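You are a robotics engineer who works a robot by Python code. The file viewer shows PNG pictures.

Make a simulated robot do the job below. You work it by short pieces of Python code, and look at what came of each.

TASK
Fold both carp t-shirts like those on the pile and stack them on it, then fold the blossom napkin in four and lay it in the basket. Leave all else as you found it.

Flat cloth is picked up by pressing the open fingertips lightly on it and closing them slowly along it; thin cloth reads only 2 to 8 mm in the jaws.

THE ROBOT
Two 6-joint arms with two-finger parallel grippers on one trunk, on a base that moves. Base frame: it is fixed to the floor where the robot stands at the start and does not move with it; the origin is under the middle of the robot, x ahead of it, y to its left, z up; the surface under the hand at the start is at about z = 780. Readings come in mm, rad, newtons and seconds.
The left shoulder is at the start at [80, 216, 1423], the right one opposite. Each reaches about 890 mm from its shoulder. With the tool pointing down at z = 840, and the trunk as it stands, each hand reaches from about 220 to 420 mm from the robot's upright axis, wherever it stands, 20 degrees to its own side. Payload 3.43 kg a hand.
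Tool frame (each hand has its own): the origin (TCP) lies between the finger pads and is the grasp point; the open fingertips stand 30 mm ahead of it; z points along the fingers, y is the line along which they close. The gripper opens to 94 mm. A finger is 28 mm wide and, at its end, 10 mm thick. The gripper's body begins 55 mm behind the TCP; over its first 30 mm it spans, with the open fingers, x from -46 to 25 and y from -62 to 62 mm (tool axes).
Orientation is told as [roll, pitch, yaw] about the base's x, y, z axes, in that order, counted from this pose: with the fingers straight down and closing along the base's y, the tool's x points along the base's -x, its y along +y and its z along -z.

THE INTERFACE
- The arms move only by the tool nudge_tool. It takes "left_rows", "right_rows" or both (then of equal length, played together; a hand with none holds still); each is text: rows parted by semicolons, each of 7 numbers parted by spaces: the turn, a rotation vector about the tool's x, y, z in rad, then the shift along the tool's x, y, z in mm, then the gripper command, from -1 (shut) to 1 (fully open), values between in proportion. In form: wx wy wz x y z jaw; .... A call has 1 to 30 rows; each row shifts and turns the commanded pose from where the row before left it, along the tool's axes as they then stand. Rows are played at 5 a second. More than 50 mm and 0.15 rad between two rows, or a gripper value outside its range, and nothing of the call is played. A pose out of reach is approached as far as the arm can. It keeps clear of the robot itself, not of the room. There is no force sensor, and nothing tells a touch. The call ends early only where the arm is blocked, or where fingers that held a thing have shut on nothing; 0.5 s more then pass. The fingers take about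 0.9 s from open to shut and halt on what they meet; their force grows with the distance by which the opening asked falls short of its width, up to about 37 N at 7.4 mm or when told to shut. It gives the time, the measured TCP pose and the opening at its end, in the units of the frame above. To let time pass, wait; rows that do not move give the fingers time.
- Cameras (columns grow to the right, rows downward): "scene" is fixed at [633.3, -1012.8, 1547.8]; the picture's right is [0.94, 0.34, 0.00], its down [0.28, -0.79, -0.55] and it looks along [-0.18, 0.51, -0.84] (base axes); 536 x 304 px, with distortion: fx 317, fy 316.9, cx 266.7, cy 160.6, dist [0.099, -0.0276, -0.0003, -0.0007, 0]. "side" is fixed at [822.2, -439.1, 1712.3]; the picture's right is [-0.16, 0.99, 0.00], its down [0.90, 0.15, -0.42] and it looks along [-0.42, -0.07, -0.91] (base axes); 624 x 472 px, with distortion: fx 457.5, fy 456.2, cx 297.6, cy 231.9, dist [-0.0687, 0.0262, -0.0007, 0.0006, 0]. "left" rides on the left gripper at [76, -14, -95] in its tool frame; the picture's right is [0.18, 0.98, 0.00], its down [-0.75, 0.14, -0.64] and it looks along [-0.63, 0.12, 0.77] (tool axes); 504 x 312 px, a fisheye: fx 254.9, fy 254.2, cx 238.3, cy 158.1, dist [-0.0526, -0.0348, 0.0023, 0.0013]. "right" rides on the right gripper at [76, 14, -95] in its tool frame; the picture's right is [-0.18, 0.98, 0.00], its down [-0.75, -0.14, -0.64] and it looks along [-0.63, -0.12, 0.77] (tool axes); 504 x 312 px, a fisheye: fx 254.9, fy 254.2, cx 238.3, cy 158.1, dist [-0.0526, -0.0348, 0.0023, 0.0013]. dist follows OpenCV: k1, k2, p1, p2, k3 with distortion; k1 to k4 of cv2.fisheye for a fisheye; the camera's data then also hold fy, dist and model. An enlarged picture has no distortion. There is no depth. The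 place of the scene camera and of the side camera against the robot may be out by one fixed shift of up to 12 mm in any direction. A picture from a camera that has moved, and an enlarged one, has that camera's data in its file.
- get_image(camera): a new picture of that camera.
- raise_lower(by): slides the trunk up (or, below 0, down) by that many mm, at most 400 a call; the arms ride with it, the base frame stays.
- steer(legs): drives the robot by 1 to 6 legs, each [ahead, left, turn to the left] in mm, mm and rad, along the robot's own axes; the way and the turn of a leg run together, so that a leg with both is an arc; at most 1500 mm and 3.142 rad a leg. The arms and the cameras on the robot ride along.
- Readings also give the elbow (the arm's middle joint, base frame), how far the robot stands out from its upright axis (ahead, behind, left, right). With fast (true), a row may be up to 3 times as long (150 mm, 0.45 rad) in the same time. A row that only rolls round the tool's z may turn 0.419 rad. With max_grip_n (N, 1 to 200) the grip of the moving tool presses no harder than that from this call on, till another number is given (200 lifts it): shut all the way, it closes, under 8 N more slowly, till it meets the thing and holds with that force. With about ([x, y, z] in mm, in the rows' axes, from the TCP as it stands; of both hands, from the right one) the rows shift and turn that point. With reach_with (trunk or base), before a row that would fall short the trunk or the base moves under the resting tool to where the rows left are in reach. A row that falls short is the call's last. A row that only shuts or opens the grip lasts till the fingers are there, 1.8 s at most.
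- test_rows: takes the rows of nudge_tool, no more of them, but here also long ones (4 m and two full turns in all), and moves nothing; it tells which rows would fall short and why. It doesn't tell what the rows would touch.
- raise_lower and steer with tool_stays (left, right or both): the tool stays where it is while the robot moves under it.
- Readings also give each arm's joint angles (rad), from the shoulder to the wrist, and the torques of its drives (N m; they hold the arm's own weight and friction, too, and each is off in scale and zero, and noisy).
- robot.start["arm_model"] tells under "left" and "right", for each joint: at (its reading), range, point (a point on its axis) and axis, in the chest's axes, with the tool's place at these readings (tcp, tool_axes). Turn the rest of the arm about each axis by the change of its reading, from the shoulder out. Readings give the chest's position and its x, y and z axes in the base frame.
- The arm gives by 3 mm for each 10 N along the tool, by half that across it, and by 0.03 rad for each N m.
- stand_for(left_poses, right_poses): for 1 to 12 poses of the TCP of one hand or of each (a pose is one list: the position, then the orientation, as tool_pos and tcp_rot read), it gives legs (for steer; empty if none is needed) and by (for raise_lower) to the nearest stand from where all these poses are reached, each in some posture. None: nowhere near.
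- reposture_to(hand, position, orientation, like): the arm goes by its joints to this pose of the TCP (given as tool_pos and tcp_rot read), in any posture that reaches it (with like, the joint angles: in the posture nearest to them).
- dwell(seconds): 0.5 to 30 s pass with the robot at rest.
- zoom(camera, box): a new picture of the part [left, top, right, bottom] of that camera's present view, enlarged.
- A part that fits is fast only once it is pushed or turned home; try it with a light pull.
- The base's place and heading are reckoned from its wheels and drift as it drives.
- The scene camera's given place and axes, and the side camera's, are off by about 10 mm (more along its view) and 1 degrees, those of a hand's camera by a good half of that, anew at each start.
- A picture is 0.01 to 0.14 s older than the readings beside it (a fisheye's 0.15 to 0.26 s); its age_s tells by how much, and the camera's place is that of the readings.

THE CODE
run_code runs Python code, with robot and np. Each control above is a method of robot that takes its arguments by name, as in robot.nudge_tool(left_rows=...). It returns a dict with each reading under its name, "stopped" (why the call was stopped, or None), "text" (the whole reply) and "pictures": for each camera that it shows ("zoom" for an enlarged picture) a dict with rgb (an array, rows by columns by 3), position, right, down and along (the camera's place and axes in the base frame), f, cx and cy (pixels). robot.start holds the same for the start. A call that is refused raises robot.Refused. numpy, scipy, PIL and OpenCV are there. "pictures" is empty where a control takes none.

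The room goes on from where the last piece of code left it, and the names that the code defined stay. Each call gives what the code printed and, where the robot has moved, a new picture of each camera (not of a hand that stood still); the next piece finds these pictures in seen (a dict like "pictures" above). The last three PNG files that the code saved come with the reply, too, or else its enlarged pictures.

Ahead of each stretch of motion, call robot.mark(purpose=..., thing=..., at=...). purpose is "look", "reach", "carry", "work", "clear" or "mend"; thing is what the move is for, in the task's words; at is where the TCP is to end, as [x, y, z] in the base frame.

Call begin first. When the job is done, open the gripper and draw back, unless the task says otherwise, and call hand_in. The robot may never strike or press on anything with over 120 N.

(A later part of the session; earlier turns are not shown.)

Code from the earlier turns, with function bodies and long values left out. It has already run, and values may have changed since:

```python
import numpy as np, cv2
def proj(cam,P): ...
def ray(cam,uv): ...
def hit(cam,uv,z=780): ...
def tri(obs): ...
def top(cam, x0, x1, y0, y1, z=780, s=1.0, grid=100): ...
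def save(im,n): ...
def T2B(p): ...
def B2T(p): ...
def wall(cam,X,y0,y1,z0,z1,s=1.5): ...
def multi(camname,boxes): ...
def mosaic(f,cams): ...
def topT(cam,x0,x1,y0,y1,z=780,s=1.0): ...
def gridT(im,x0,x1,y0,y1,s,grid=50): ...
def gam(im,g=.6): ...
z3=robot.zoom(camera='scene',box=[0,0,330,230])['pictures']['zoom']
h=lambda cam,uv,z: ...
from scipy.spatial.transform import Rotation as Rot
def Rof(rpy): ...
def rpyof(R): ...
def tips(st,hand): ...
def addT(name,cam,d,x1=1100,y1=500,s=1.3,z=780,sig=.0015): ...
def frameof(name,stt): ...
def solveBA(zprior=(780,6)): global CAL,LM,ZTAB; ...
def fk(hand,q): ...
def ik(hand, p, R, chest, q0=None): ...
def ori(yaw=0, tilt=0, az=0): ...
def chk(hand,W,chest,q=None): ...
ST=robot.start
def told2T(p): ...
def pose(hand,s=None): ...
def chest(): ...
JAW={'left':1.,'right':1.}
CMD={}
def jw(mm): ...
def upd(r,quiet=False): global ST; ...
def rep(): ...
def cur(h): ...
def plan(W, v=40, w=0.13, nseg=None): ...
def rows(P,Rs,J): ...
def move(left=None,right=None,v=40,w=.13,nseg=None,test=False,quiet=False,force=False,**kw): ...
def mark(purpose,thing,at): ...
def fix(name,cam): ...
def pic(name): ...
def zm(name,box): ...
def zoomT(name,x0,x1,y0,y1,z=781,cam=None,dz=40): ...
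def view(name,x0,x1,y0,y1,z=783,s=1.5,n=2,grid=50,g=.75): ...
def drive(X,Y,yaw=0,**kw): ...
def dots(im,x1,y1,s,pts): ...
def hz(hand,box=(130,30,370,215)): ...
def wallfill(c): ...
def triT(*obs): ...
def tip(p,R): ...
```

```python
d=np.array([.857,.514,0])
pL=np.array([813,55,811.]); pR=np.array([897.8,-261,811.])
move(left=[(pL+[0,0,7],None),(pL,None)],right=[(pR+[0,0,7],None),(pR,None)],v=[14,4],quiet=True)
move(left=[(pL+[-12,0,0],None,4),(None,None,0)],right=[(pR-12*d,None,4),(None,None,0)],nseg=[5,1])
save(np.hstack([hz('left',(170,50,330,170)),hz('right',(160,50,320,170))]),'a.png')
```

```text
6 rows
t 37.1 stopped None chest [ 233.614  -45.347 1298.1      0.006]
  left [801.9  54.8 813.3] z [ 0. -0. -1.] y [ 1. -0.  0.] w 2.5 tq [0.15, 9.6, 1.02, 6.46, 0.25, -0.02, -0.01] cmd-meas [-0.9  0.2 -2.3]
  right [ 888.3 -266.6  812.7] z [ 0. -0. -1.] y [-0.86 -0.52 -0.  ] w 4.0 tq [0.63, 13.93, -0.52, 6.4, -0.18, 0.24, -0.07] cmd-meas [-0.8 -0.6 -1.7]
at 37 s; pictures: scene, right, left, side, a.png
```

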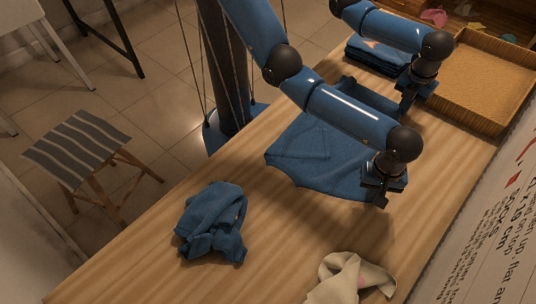

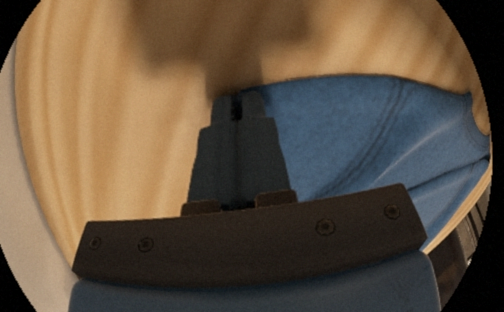

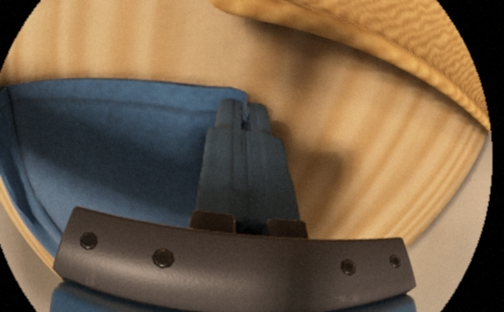

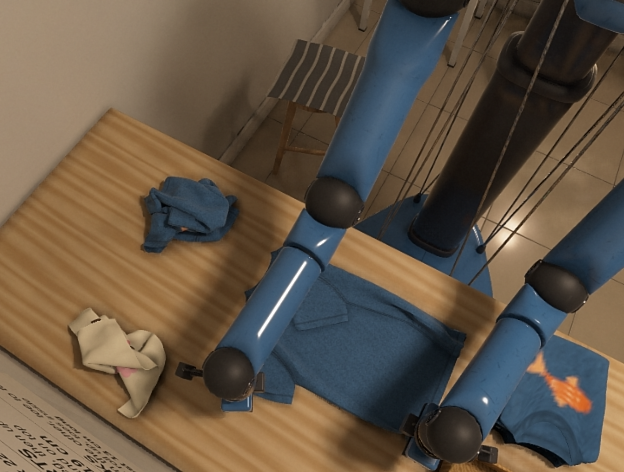

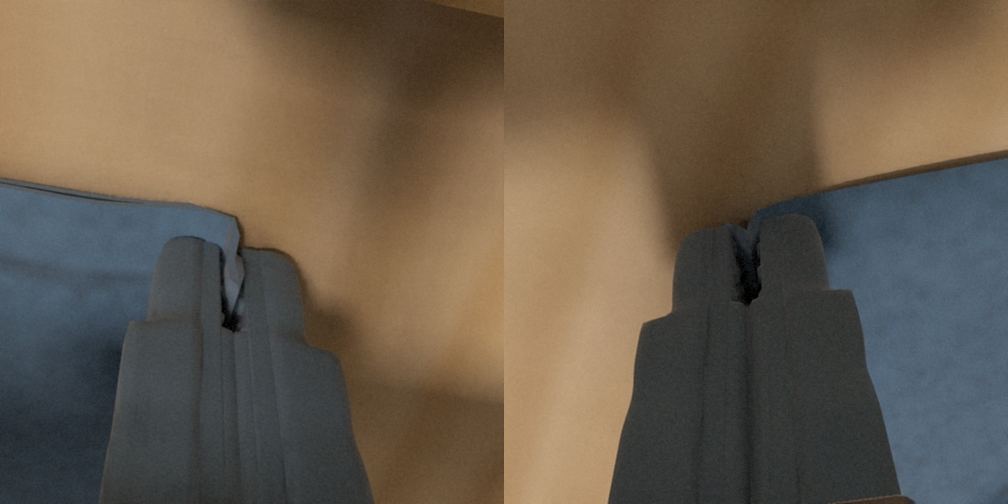

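```python
Lw=[];Rw=[]
for ph,tl,yw in ((35,8,116),(70,16,102),(105,23,84),(140,28,68),(165,30,61),(180,30,59)):
    c,s_=np.cos(np.radians(ph)),np.sin(np.radians(ph)); f=ph/180
    Lw.append(tip((749+51*c,55,784+44*s_+10*f),ori(-90,tl)))
    Rw.append(tip((754+132*c,-267,784+108*s_+15*f),ori(yw,tl)))
mark('work','carp t-shirt',Rw[-1][0])
move(left=Lw,right=Rw,v=28)
save(view('side',500,900,-420,130,s=2,z=787),'a.png'); save(view('scene',500,900,-420,130,s=2,z=787),'b.png')
```

```text
15 rows
t 41.1 stopped None chest [ 234.819  -45.437 1298.       0.006]
  left [682.8  54.8 819.6] z [ 0.5  -0.   -0.87] y [ 0.87 -0.    0.5 ] w 2.5 tq [0.3, 4.65, 1.18, 9.57, -0.26, 0.56, 0.01] cmd-meas [0.2 0.2 0.4]
  right [ 606.6 -267.1  824.3] z [ 0.5   0.   -0.87] y [-0.74  0.51 -0.43] w 3.7 tq [-0.39, -0.09, -0.44, 9.3, -0.04, 0.93, 0.03] cmd-meas [0.4 0.1 0.7]
at 41 s; pictures: scene, right, left, side, a.png, b.png
```

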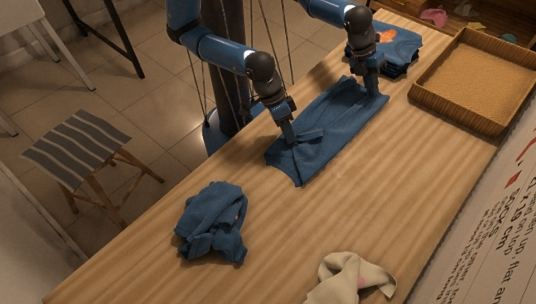

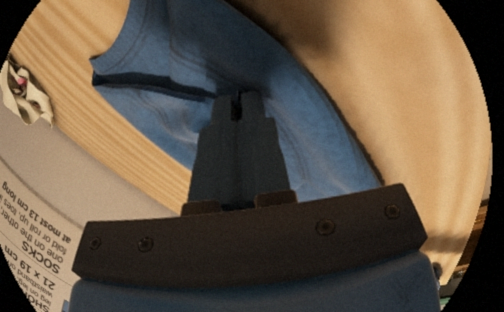

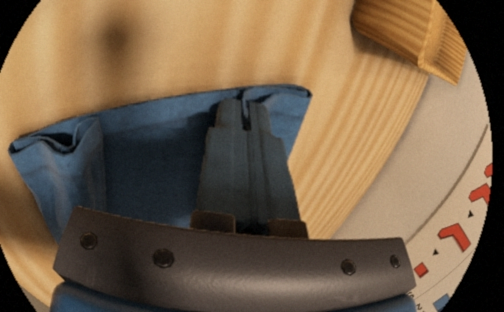

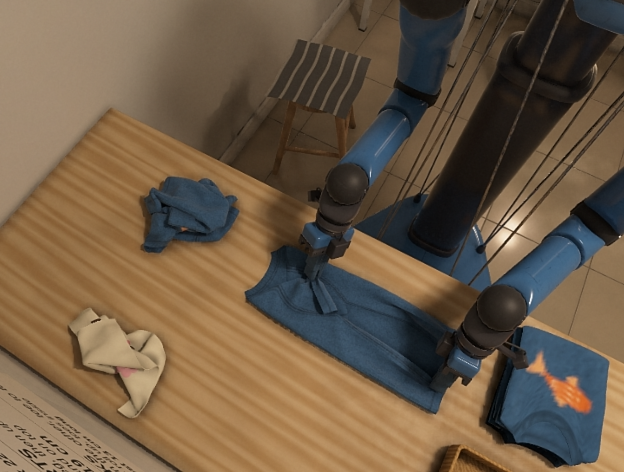

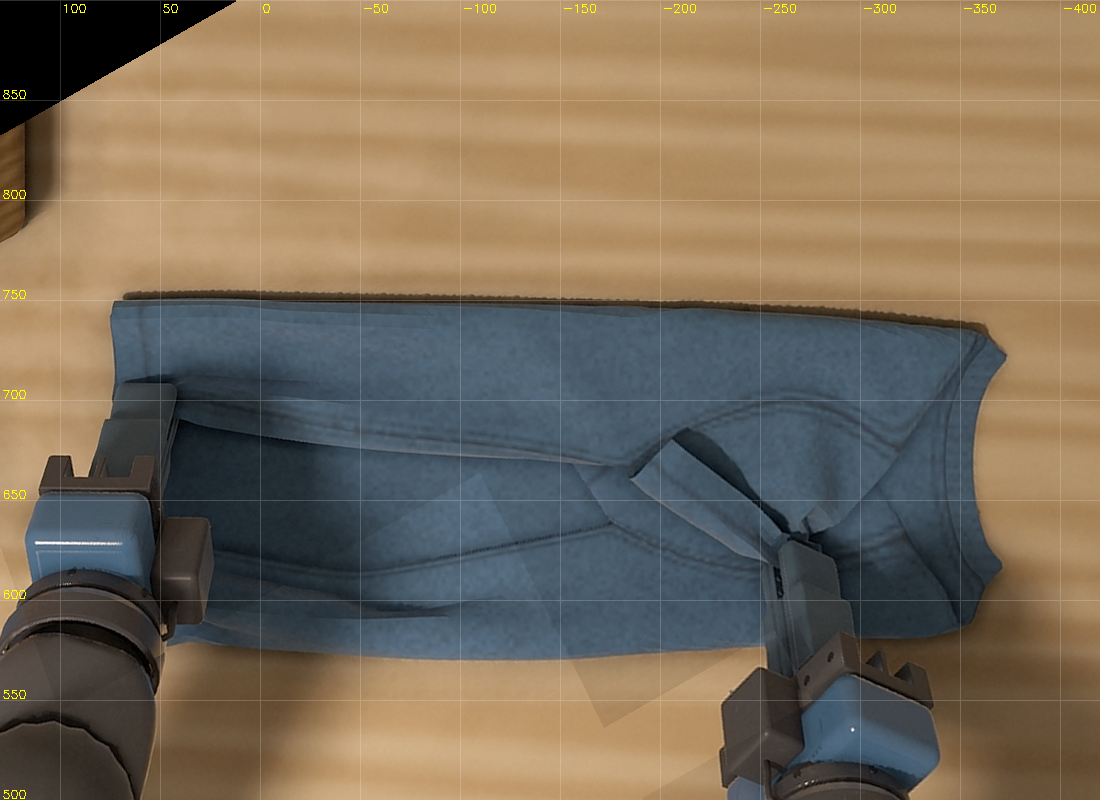

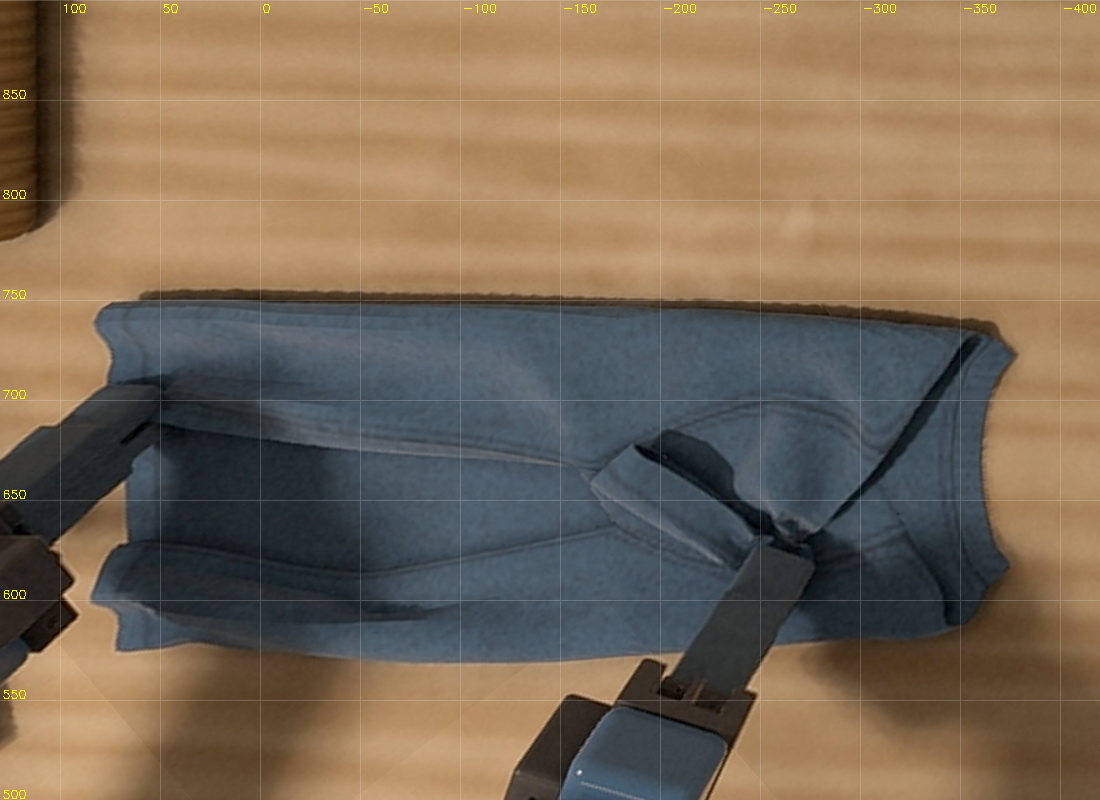

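```python
RL=ori(-90,30); RR=ori(59,30)
mark('clear','carp t-shirt',(600,-260,880))
move(left=[tip((698,55,792),RL),tip((696,55,795),RL)+(16,),tip((668,55,806),RL)+(22,),tip((655,50,850),ori(-90,28))+(30,)],
     right=[tip((630,-271,796),RR),tip((628,-270,799),RR)+(16,),tip((600,-256,812),RR)+(22,),tip((595,-256,855),ori(59,26))+(30,)],nseg=[2,3,3,2])
save(view('side',500,900,-420,130,s=2,z=787),'a.png'); save(view('scene',500,900,-420,130,s=2,z=787),'b.png')
```

```text
10 rows
t 43.6 stopped None chest [ 234.854  -45.531 1298.       0.006]
  left [640.5  50.1 876.2] z [ 0.47  0.   -0.88] y [ 0.88 -0.    0.47] w 29.4 tq [0.41, 4.28, 1.02, 8.74, -0.27, 0.48, 0.0] cmd-meas [ 0.4 -0.1  0.3]
  right [ 581.9 -255.9  881.3] z [ 0.44 -0.   -0.9 ] y [-0.77  0.52 -0.37] w 29.8 tq [0.03, -0.39, -0.64, 9.58, -0.08, 0.95, -0.08] cmd-meas [-0.1 -0.1  0.7]
at 44 s; pictures: scene, right, left, side, a.png, b.png
```

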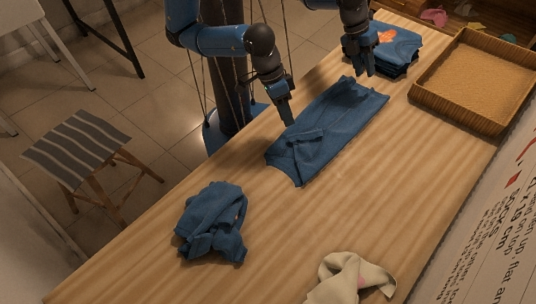

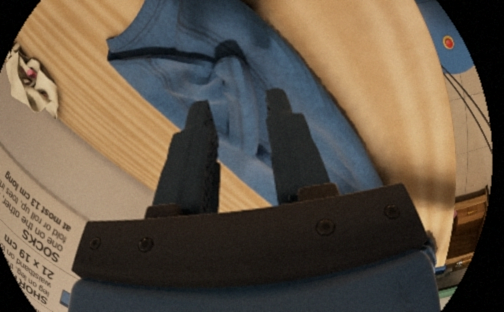

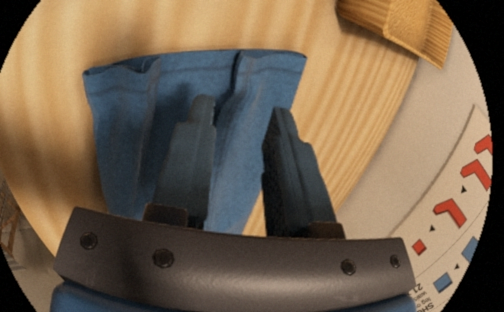

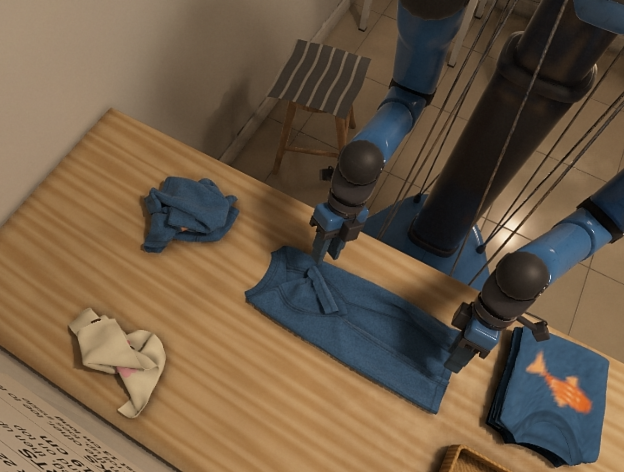

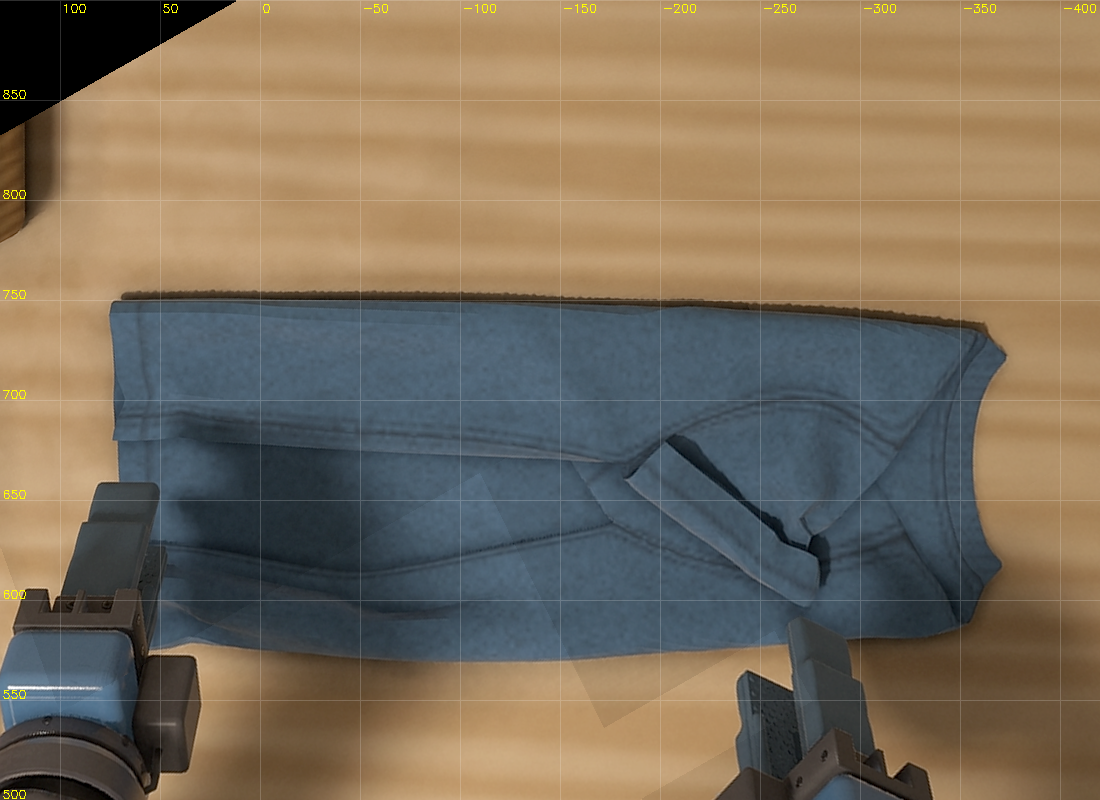

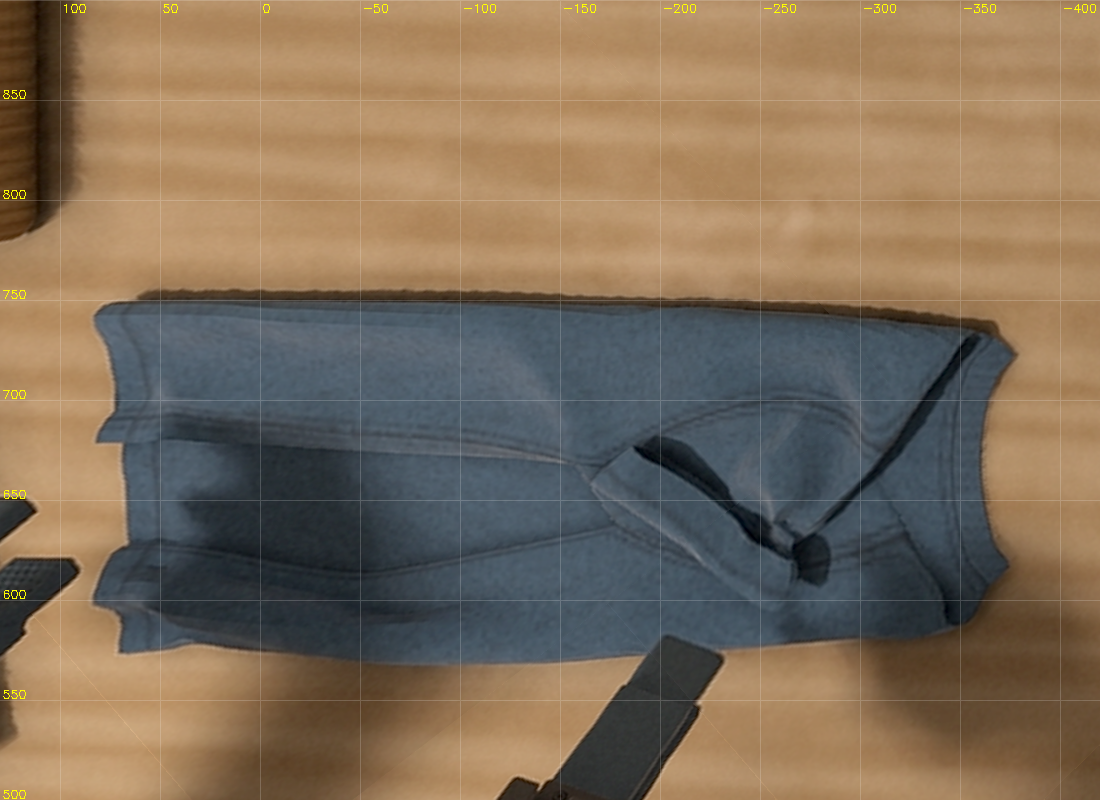

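```python
save(np.hstack([view('left',540,790,-40,130,s=3,n=2,grid=20,z=785),view('scene',540,790,-40,130,s=3,n=1,grid=20,z=785)]),'a.png')
def gor(oa,lean=0,tilt=0,flip=1):
    # oa: azimuth (deg) of the outer finger; tool y = flip*that; lean: wrist toward the outer finger; tilt: wrist toward azimuth oa+90
    o=np.array([np.cos(np.radians(oa)),np.sin(np.radians(oa)),0]); n=np.array([-o[1],o[0],0])
    y=flip*o; z=np.array([0,0,-1.]); R=np.stack([np.cross(y,z),y,z],1)
    R=Rot.from_rotvec(-o*np.radians(tilt)).as_matrix()@R
    return Rot.from_rotvec(n*np.radians(lean)).as_matrix()@R
def low(R,w,sg):
    # lowest point of finger sg (tool y sign) relative to the TCP, and lowest point of its inner edge
    c=np.array([[x,sg*y,30] for x in(-14,14) for y in (w/2,w/2+8)])@R.T; i=np.array([[x,sg*w/2,30] for x in(-14,14)])@R.T
    m=i.mean(0) if abs(i[0,2]-i[1,2])<2 else i[i[:,2].argmin()]
    return c[:,2].min(),m
def at_outer(xy,R,w,flip,z):
    zl,m=low(R,w,flip); return np.array([xy[0]-m[0],xy[1]-m[1],z-zl])
def trial(left=None,right=None,**kw):
    W={h:x for h,x in(('left',left),('right',right)) if x is not None}; RW={}
    for h,ws in W.items():
        p,R=cur(h); P=[p]+[np.array(w[0],float) for w in ws]; Rs=[R]+[w[1] for w in ws]
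        RW[h+'_rows']=';'.join(rows(P,Rs,[JAW[h]]*len(P)))
    print(robot.test_rows(**RW)['text'])
RLs=gor(60,7,22); RRs=gor(120,7,36)
print(RLs.round(2),RRs.round(2))
pLs=at_outer((738,80),RLs,40,1,780); pRs=at_outer((582,76),RRs,40,1,780); print(pLs,pRs)
RLe=gor(110,-5,18); RRe=gor(60,-35,25)
print(RLe[:,2],RRe[:,2])
Lw=[(pLs+[0,0,40],RLs),(pLs,RLs),tip((728,-140,960),gor(90,0,25)),tip((725,-330,805),RLe)]
Rw=[(pRs+[0,0,40],RRs),(pRs,RRs),tip((592,-140,960),gor(90,-15,35)),tip((592,-330,805),RRe)]
chk('left',Lw,chest(),ST['left_joint angles']); chk('right',Rw,chest(),ST['right_joint angles'])
trial(Lw,Rw)
```

```text
[[-0.83  0.5   0.27]
 [ 0.42  0.86 -0.29]
 [-0.37 -0.12 -0.92]] [[-0.66 -0.5   0.56]
 [-0.47  0.86  0.21]
 [-0.58 -0.12 -0.8 ]]
[731.598  65.427 816.226] [584.483  59.085 815.67 ]
[ 0.262  0.184 -0.947] [ 0.626  0.239 -0.742]
left [732.  65. 856.] err 0.0 [-0.13  0.08  1.95  0.25 -1.7  -0.3 ] elbow [377. 162. 940.]
left [732.  65. 816.] err 0.0 [-0.13  0.05  1.85  0.25 -1.58 -0.33] elbow [367. 164. 938.]
left [ 715. -140.  987.] err 0.0 [-0.78  0.43  1.89 -0.33 -1.98  0.59] elbow [445.  41. 984.]
left [ 717. -336.  833.] err 12.3 [-1.    1.07  0.22 -0.33 -1.27  1.42] elbow [ 495. -111. 1156.]
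right [584.  59. 856.] err 0.0 [-1.06 -0.08  2.04 -0.4  -1.46  0.44] elbow [ 320. -253.  934.]
right [584.  59. 816.] err 0.0 [-1.06 -0.1   1.93 -0.41 -1.34  0.49] elbow [ 316. -260.  934.]
right [ 575. -146.  984.] err 46.9 [-0.49 -0.26  2.57 -0.11 -1.71  0.54] elbow [ 264. -288.  939.]
right [ 573. -337.  827.] err 0.0 [ 0.78 -0.49  2.24  0.66 -1.42 -0.1 ] elbow [ 216. -164.  962.]
left hand would fall short: row 3, 4 (row 3: the arm would meet the other arm; short by 35.0 mm and 0.07 rad; no clear posture reaches the last pose from here; it does with the base 0.0 mm ahead and -100.0 to the left; with reach_with the robot looks for a place from which the rows are in reach)
right hand would fall short: row 1, 2, 3, 4 (row 1: the arm would meet the robot's body; short by 6.0 mm and 0.017 rad; no clear posture reaches the last pose from here; it does with the base -71.0 mm ahead and 71.0 to the left; it does with the tool turned by [-0.209, 0.454, -0.175] rad about the base axes; with reach_with the robot looks for a place from which the rows are in reach)
at 44 s; pictures: scene, side, a.png
```

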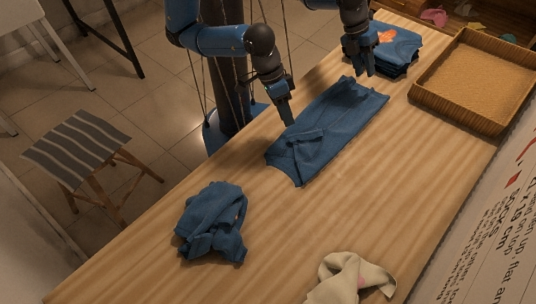

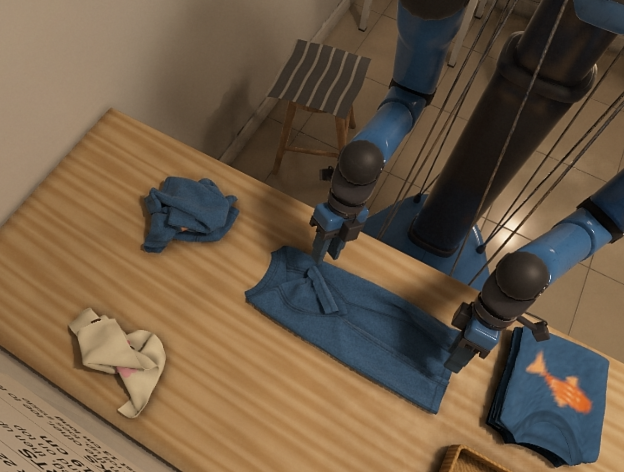

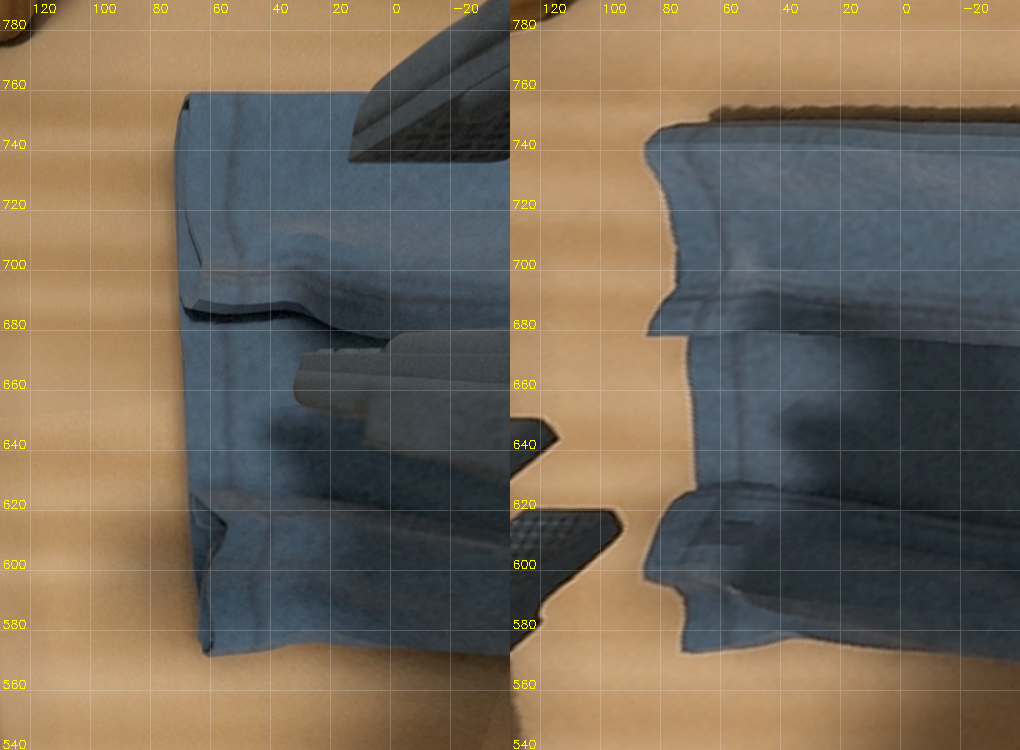

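```python
c0=np.array([661,-150.]); c1=np.array([704,-50.]); hL=np.array([655,42.]); hR=np.array([666,-335.])
def slide(f):
    th=-90*f; Q=Rot.from_euler('z',th,degrees=True).as_matrix()[:2,:2]; c=c0+(c1-c0)*f
    return ((*(c+Q@(hL-c0)),811),ori(-45+th)),((*(c+Q@(hR-c0)),810),ori(90+th))
SL=[slide(f) for f in np.linspace(0,1,7)]
Lw=[x[0] for x in SL]; Rw=[x[1] for x in SL]
print([np.round(x[0]) for x in Lw],[np.round(x[0]) for x in Rw])
Lw2=[((905,0,845),ori(-90)),((910,18,815),ori(-90,-5))]; Rw2=[((700,-130,880),ori(45,20)),((910,-118,815),ori(90,-5))]
Lw3=[tip((705,18,950),ori(-90,35)),tip((520,18,803),ori(-90,25))]; Rw3=[tip((705,-118,950),ori(90,35)),tip((520,-118,803),ori(90,25))]
trial(Lw+Lw2+Lw3,Rw+Rw2+Rw3)
```

```text
[array([655.,  42., 811.]), array([712.,  54., 811.]), array([766.,  53., 811.]), array([814.,  40., 811.]), array([853.,  18., 811.]), array([881., -11., 811.]), array([896., -44., 811.])] [array([ 666., -335.,  810.]), array([ 625., -313.,  810.]), array([ 587., -279.,  810.]), array([ 555., -234.,  810.]), array([ 532., -180.,  810.]), array([ 519., -119.,  810.]), array([519., -55., 810.])]
left hand would fall short: row 9 (row 9: the arm is stretched; short by 9.0 mm and 0.017 rad; another posture of the arm reaches the last pose; with reach_with the robot looks for a place from which the rows are in reach)
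right hand would fall short: row 9 (row 9: the arm is stretched; short by 5.0 mm and 0.017 rad; another posture of the arm reaches the last pose; with reach_with the robot looks for a place from which the rows are in reach)
at 44 s; pictures: scene, side
```

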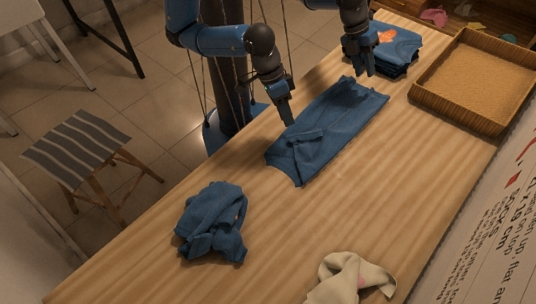

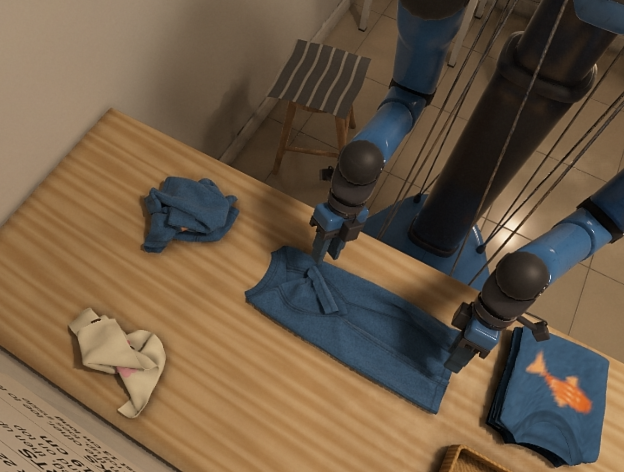

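```python
up=lambda w,dz,*a:(np.array(w[0],float)+[0,0,dz],w[1])+a
mark('reach','carp t-shirt',Lw[0][0])
move(left=[up(Lw[0],22,0),up(Lw[0],6),Lw[0]],right=[up(Rw[0],22,0),up(Rw[0],6),Rw[0]],v=[35,16,4],w=.145)
mark('work','carp t-shirt',Lw[-1][0])
move(left=Lw[1:3],right=Rw[1:3],v=20)
save(view('side',460,960,-420,150,s=1.8,z=787),'a.png')
```

```text
10 rows
t 45.9 stopped None chest [ 233.768  -45.185 1298.2      0.006]
  left [654.7  42.  813.3] z [ 0.  0. -1.] y [0.71 0.71 0.  ] w 0.0 tq [0.45, 5.58, 0.9, 6.7, -0.01, 0.18, -0.01] cmd-meas [ 0.3 -0.  -2.3]
  right [ 666.1 -335.3  811.6] z [ 0. -0. -1.] y [-1.  0. -0.] w 0.0 tq [-0.27, 5.52, -0.55, 7.25, -0.15, 0.06, -0.04] cmd-meas [-0.1  0.3 -1.6]
6 rows
t 47.6 stopped None chest [ 233.837  -45.372 1298.       0.006]
  left [765.3  52.3 813.4] z [-0.  0. -1.] y [0.97 0.26 0.  ] w 0.0 tq [0.37, 9.54, 1.02, 7.52, -0.02, 0.48, -0.04] cmd-meas [ 0.9  0.3 -2.4]
  right [ 587.4 -280.3  811.6] z [ 0.  0. -1.] y [-0.87  0.5  -0.  ] w 0.0 tq [-0.78, 2.08, -0.69, 5.88, 0.12, -0.52, -0.01] cmd-meas [-0.3  1.  -1.6]
at 48 s; pictures: scene, right, left, side, a.png
```

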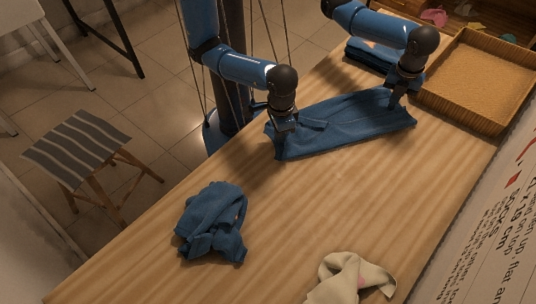

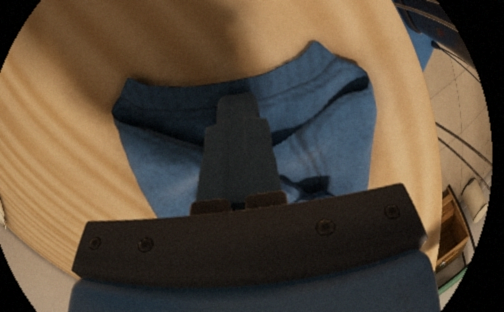

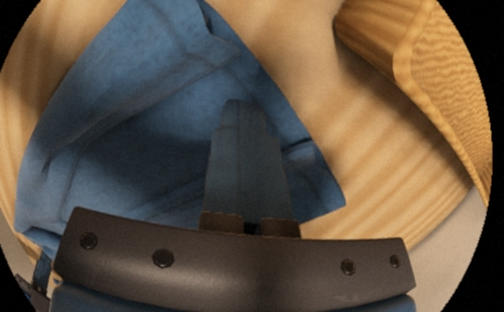

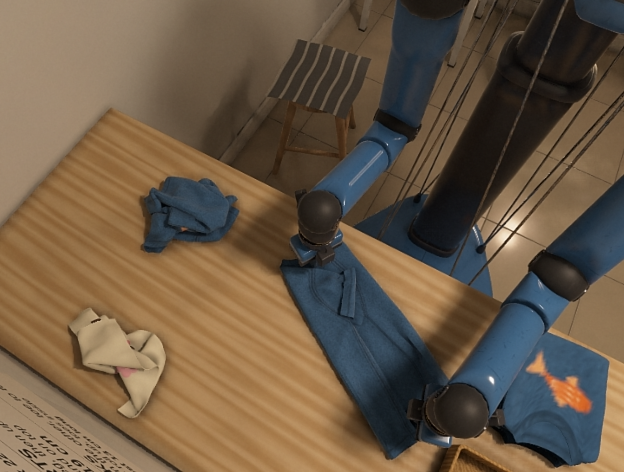

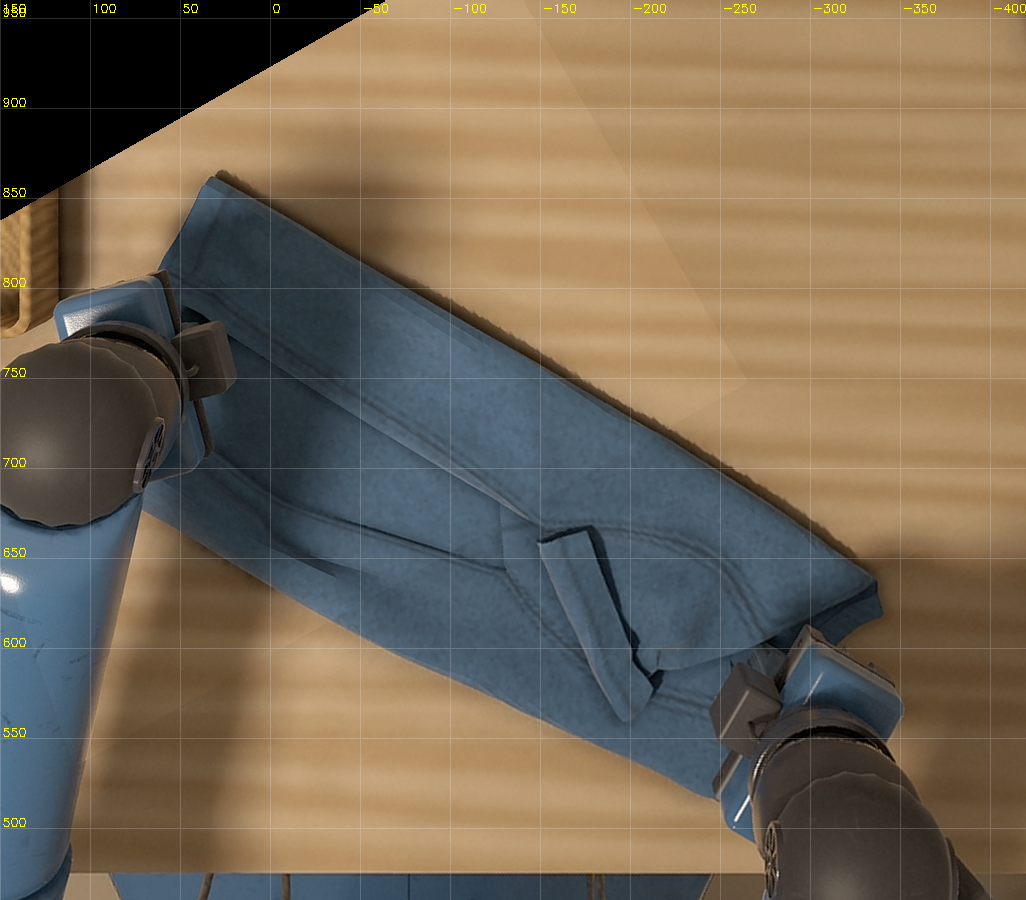

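```python
move(left=Lw[3:],right=Rw[3:],v=22)
save(np.hstack([view('side',450,970,-200,110,s=1.8,z=787),view('scene',450,970,-200,110,s=1.8,z=787)]),'a.png')
```

```text
12 rows
t 50.6 stopped None chest [ 233.94   -45.654 1298.       0.006]
  left [896.7 -44.1 813.3] z [-0.    0.01 -1.  ] y [ 0.71 -0.71 -0.  ] w 0.0 tq [0.05, 15.1, 1.17, 7.5, 0.22, 0.28, -0.08] cmd-meas [-0.7  0.1 -2.3]
  right [518.7 -54.9 811.5] z [-0. -0. -1.] y [-0.  1. -0.] w 0.0 tq [-0.46, 3.63, -0.7, 6.54, 0.19, 0.6, -0.06] cmd-meas [ 0.3 -0.1 -1.5]
at 51 s; pictures: scene, right, left, side, a.png
```

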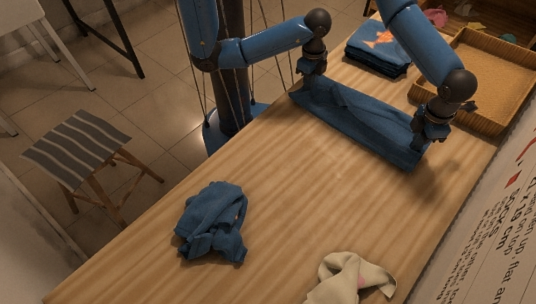

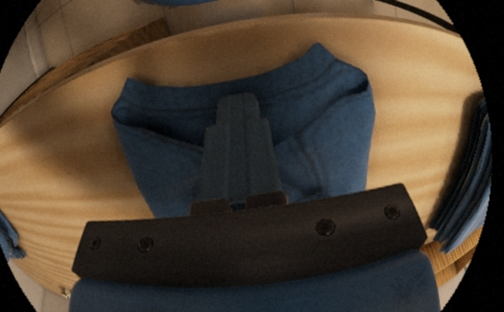

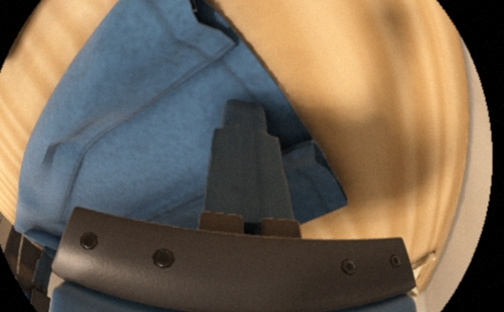

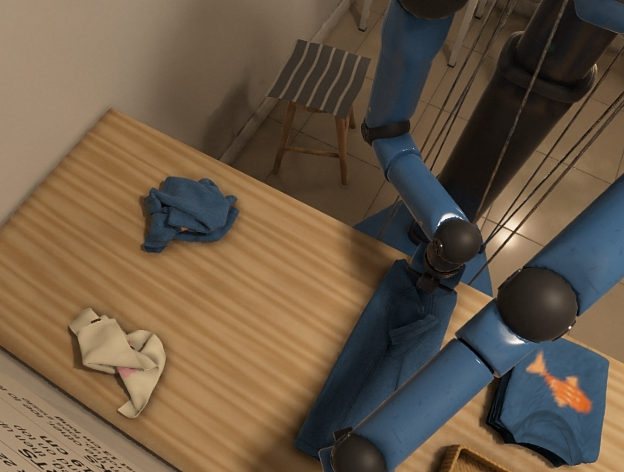

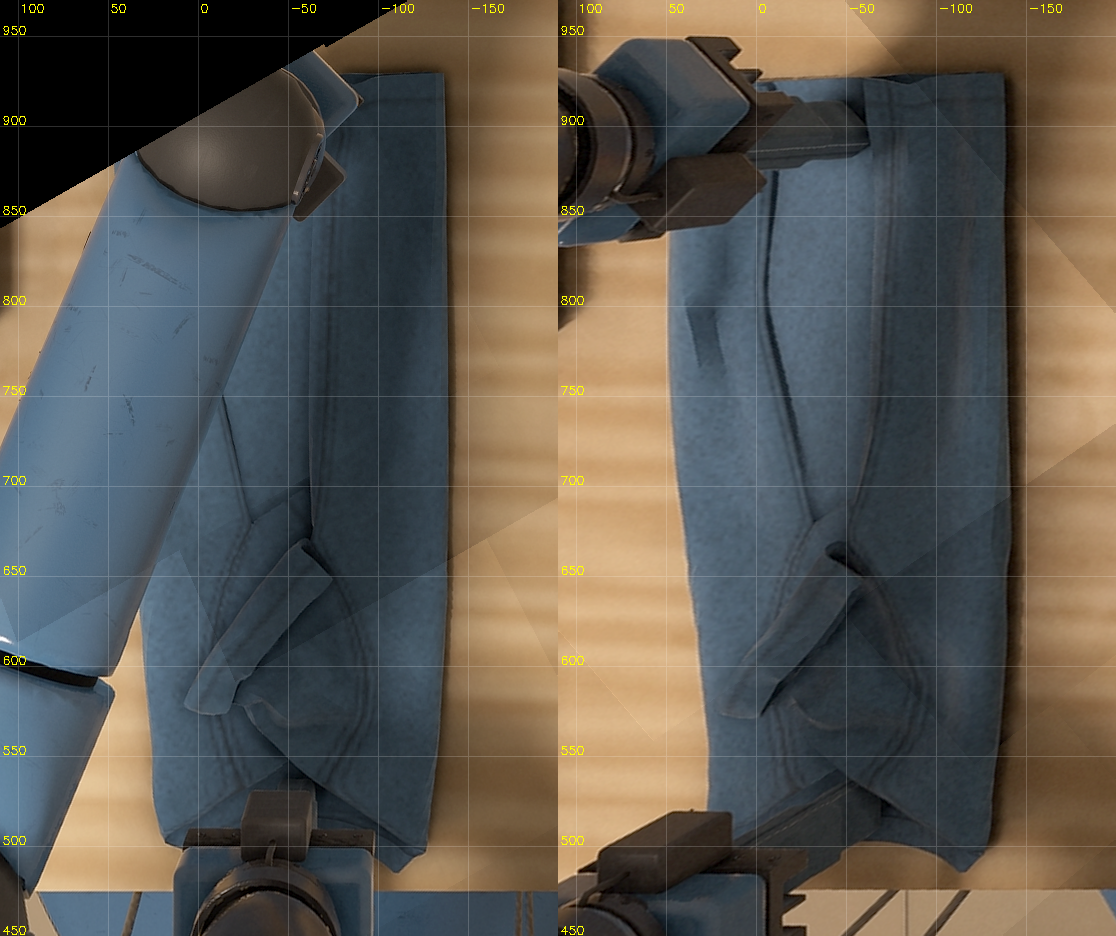

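```python
RLh=gor(0,7,0,1); RRh=gor(0,7,0,-1)
pL=at_outer((927,29),RLh,38,1,779.6); pR=at_outer((932,-120),RRh,38,-1,779.6); print(pL,pR)
mark('reach','carp t-shirt',pR)
move(left=[((896,-42,840),ori(-133,0)),((900,20,870),ori(-110,0),20),(pL+[0,0,75],RLh,38)],
     right=[((522,-57,838),ori(2,3)),((700,-130,872),ori(45,10),20),(pR+[0,0,75],RRh,38)],v=[16,40,40],w=.145)
r=robot.raise_lower(by=-48); CMD.clear(); upd(r)
save(np.hstack([view('left',860,980,-30,90,s=4,n=1,grid=20,z=785),view('right',860,980,-180,-60,s=4,n=1,grid=20,z=785)]),'a.png')
```

```text
[911.798  29.    812.667] [ 916.798 -120.     812.667]
14 rows
t 54.2 stopped None chest [ 234.982  -45.59  1298.       0.006]
  left [912.6  28.8 887.5] z [-0.12  0.   -0.99] y [ 0.99 -0.   -0.12] w 38.1 tq [0.75, 17.36, 1.01, 8.97, 0.01, -0.08, -0.04] cmd-meas [-0.8  0.2  0.2]
  right [ 916.8 -120.3  886.6] z [-0.13  0.   -0.99] y [-0.99  0.    0.13] w 38.4 tq [-0.51, 19.21, -0.64, 8.89, -0.09, -0.27, 0.02] cmd-meas [-0.   0.3  1.1]
t 55.4 stopped None chest [ 234.597  -45.412 1250.3      0.006]
  left [912.   29.1 840.1] z [-0.12  0.   -0.99] y [ 0.99 -0.   -0.12] w 38.1 tq [0.96, 17.25, 0.98, 8.35, 0.02, 0.07, 0.0] 
  right [ 916.8 -119.8  838.7] z [-0.13  0.   -0.99] y [-0.99  0.    0.13] w 38.4 tq [-0.11, 19.65, -0.55, 8.63, -0.09, -0.2, -0.05]
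at 55 s; pictures: scene, right, left, side, a.png
```

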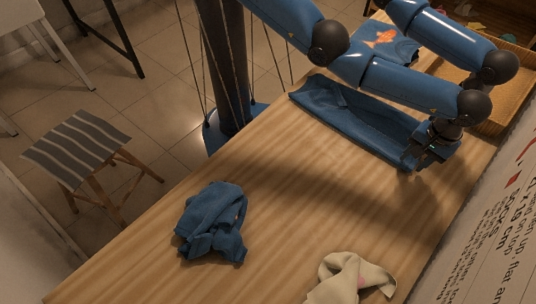

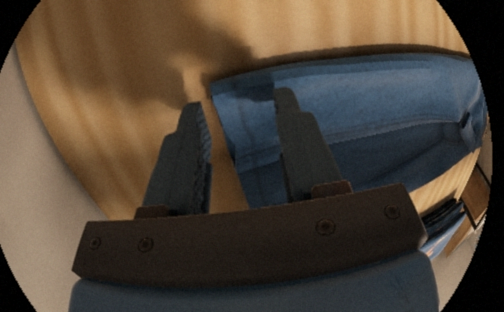

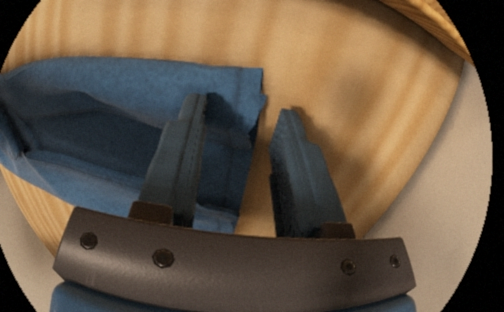

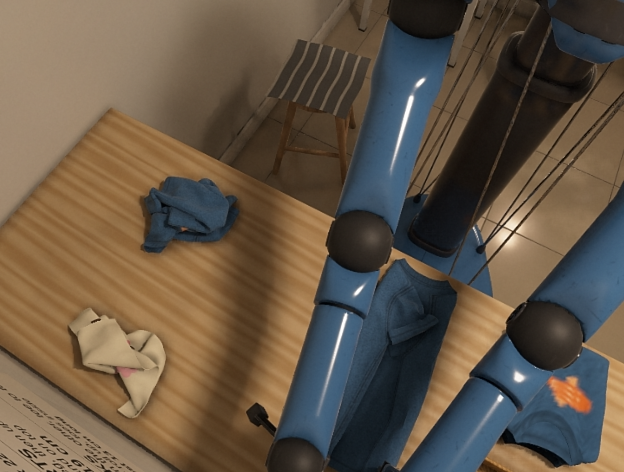

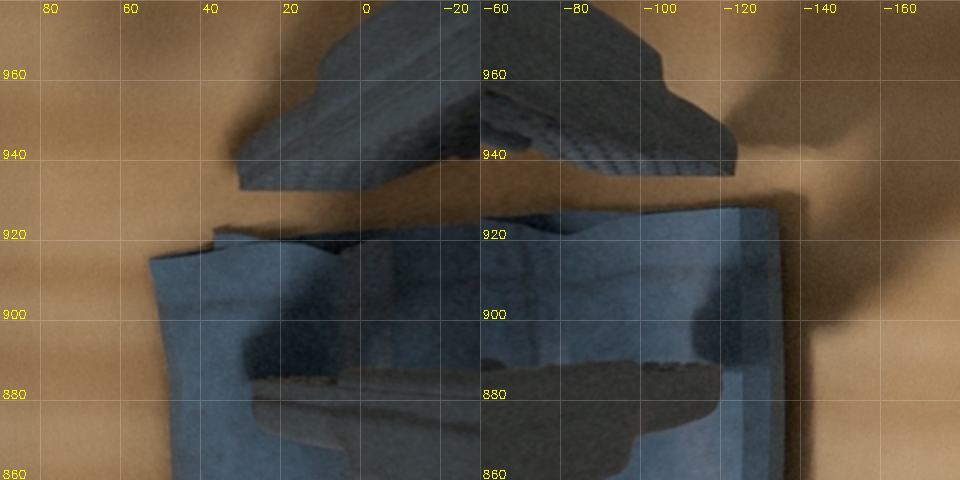

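```python
pL=at_outer((926,28),RLh,38,1,779.6); pR=at_outer((931,-119),RRh,38,-1,779.6)
o=RLh[:,1]
move(left=[(pL+[0,0,8],RLh),(pL,RLh)],right=[(pR+[0,0,8],RRh),(pR,RRh)],v=[12,4])
move(left=[(pL-15*o,None,7),(None,None,0)],right=[(pR-15*o,None,7),(None,None,0)],nseg=[6,1])
save(np.hstack([hz('left',(170,50,330,170)),hz('right',(160,50,320,170))]),'a.png')
```

```text
4 rows
t 56.6 stopped None chest [ 233.837  -45.372 1250.3      0.006]
  left [910.8  27.6 814.1] z [-0.12  0.   -0.99] y [ 0.99 -0.   -0.12] w 37.8 tq [0.71, 15.96, 0.96, 8.13, 0.0, 0.31, 0.0] cmd-meas [ 0.   0.4 -1.4]
  right [ 915.  -119.2  813.4] z [-0.12 -0.   -0.99] y [-0.99 -0.01  0.12] w 38.1 tq [-0.46, 19.06, -0.59, 8.01, -0.09, 0.26, -0.01] cmd-meas [ 0.8  0.2 -0.7]
7 rows
t 63.3 stopped None chest [ 234.444  -45.575 1250.3      0.006]
  left [895.5  27.2 815.8] z [-0.13 -0.   -0.99] y [ 0.99  0.   -0.13] w 4.3 tq [1.13, 15.02, 1.02, 7.29, -0.18, 0.05, -0.03] cmd-meas [ 0.5  0.8 -1.3]
  right [ 900.9 -119.3  814.8] z [-0.12 -0.01 -0.99] y [-0.99 -0.    0.12] w 8.1 tq [0.2, 18.13, -0.44, 8.16, -0.16, -0.14, -0.04] cmd-meas [ 0.   0.3 -0.3]
at 63 s; pictures: scene, right, left, side, a.png
```

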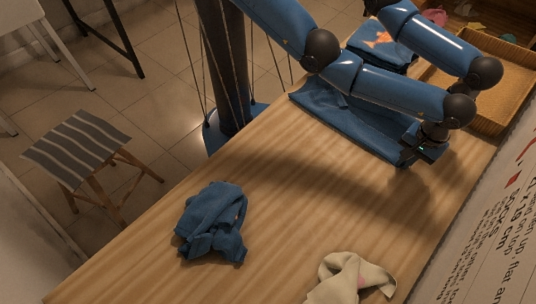

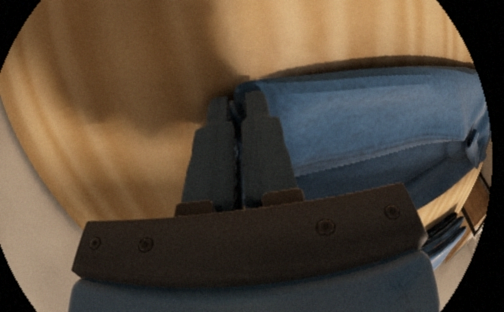

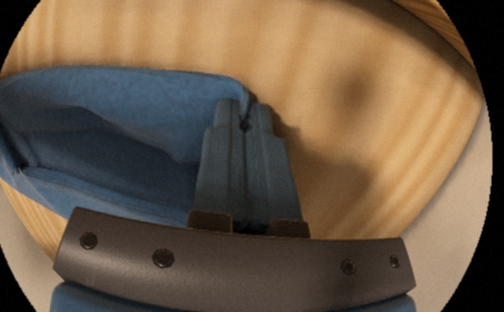

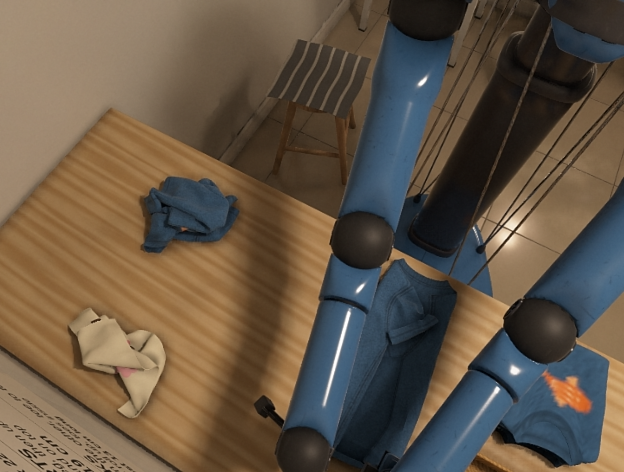

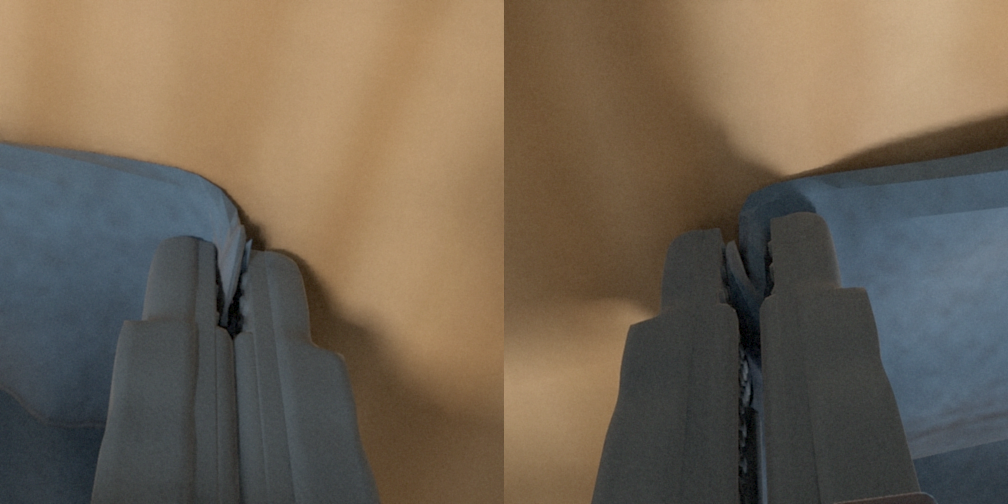

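```python
f3=fix('scene',z3); print('floor things',B2T(hit(f3,np.array([[420,205],[295,238],[1012,42]])/2,0)))
mark('work','carp t-shirt',(515,-45,826))
def both(pts,yl,yr): return dict(left=[tip((x,yl,z),ori(-90,t))+tuple(j) for x,z,t,*j in pts],right=[tip((x,yr,z),ori(90,t))+tuple(j) for x,z,t,*j in pts])
move(**both([(886,822,0),(855,878,14),(795,915,28)],27,-119),v=24)
r=drive(95,-45)
save(np.hstack([view('side',450,970,-200,110,s=1.5,z=787),view('scene',450,970,-200,110,s=1.5,z=787)]),'a.png')
```

```text
floor things [[-826.3  -33.3    0. ]
 [-968.9 -311.4    0. ]
 [ -45.  1555.     0. ]]
9 rows
t 66.4 stopped None chest [ 235.135  -45.427 1250.3      0.006]
  left [780.3  26.5 940.9] z [ 0.47 -0.   -0.89] y [ 0.89 -0.    0.47] w 4.0 tq [0.22, 10.27, 0.87, 8.28, -0.16, 0.55, 0.0] cmd-meas [0.6 0.5 0.6]
  right [ 780.4 -118.7  941.3] z [ 0.47 -0.   -0.88] y [-0.88 -0.   -0.47] w 7.8 tq [-0.31, 11.58, -0.69, 7.41, -0.25, 0.87, -0.01] cmd-meas [ 0.6 -0.3  0.2]
t 68.2 stopped None chest [  93.352  -44.956 1250.3     -0.001]
  left [639.5  23.6 942. ] z [ 0.47 -0.   -0.88] y [ 0.88 -0.01  0.47] w 4.0 tq [0.51, 10.4, 1.05, 8.2, -0.21, 0.69, -0.04] 
  right [ 638.6 -121.7  942.4] z [ 0.47 -0.01 -0.88] y [-0.88  0.   -0.47] w 7.8 tq [-0.49, 10.88, -0.37, 8.14, -0.23, 0.98, -0.06]
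at 68 s; pictures: scene, right, left, side, a.png
```

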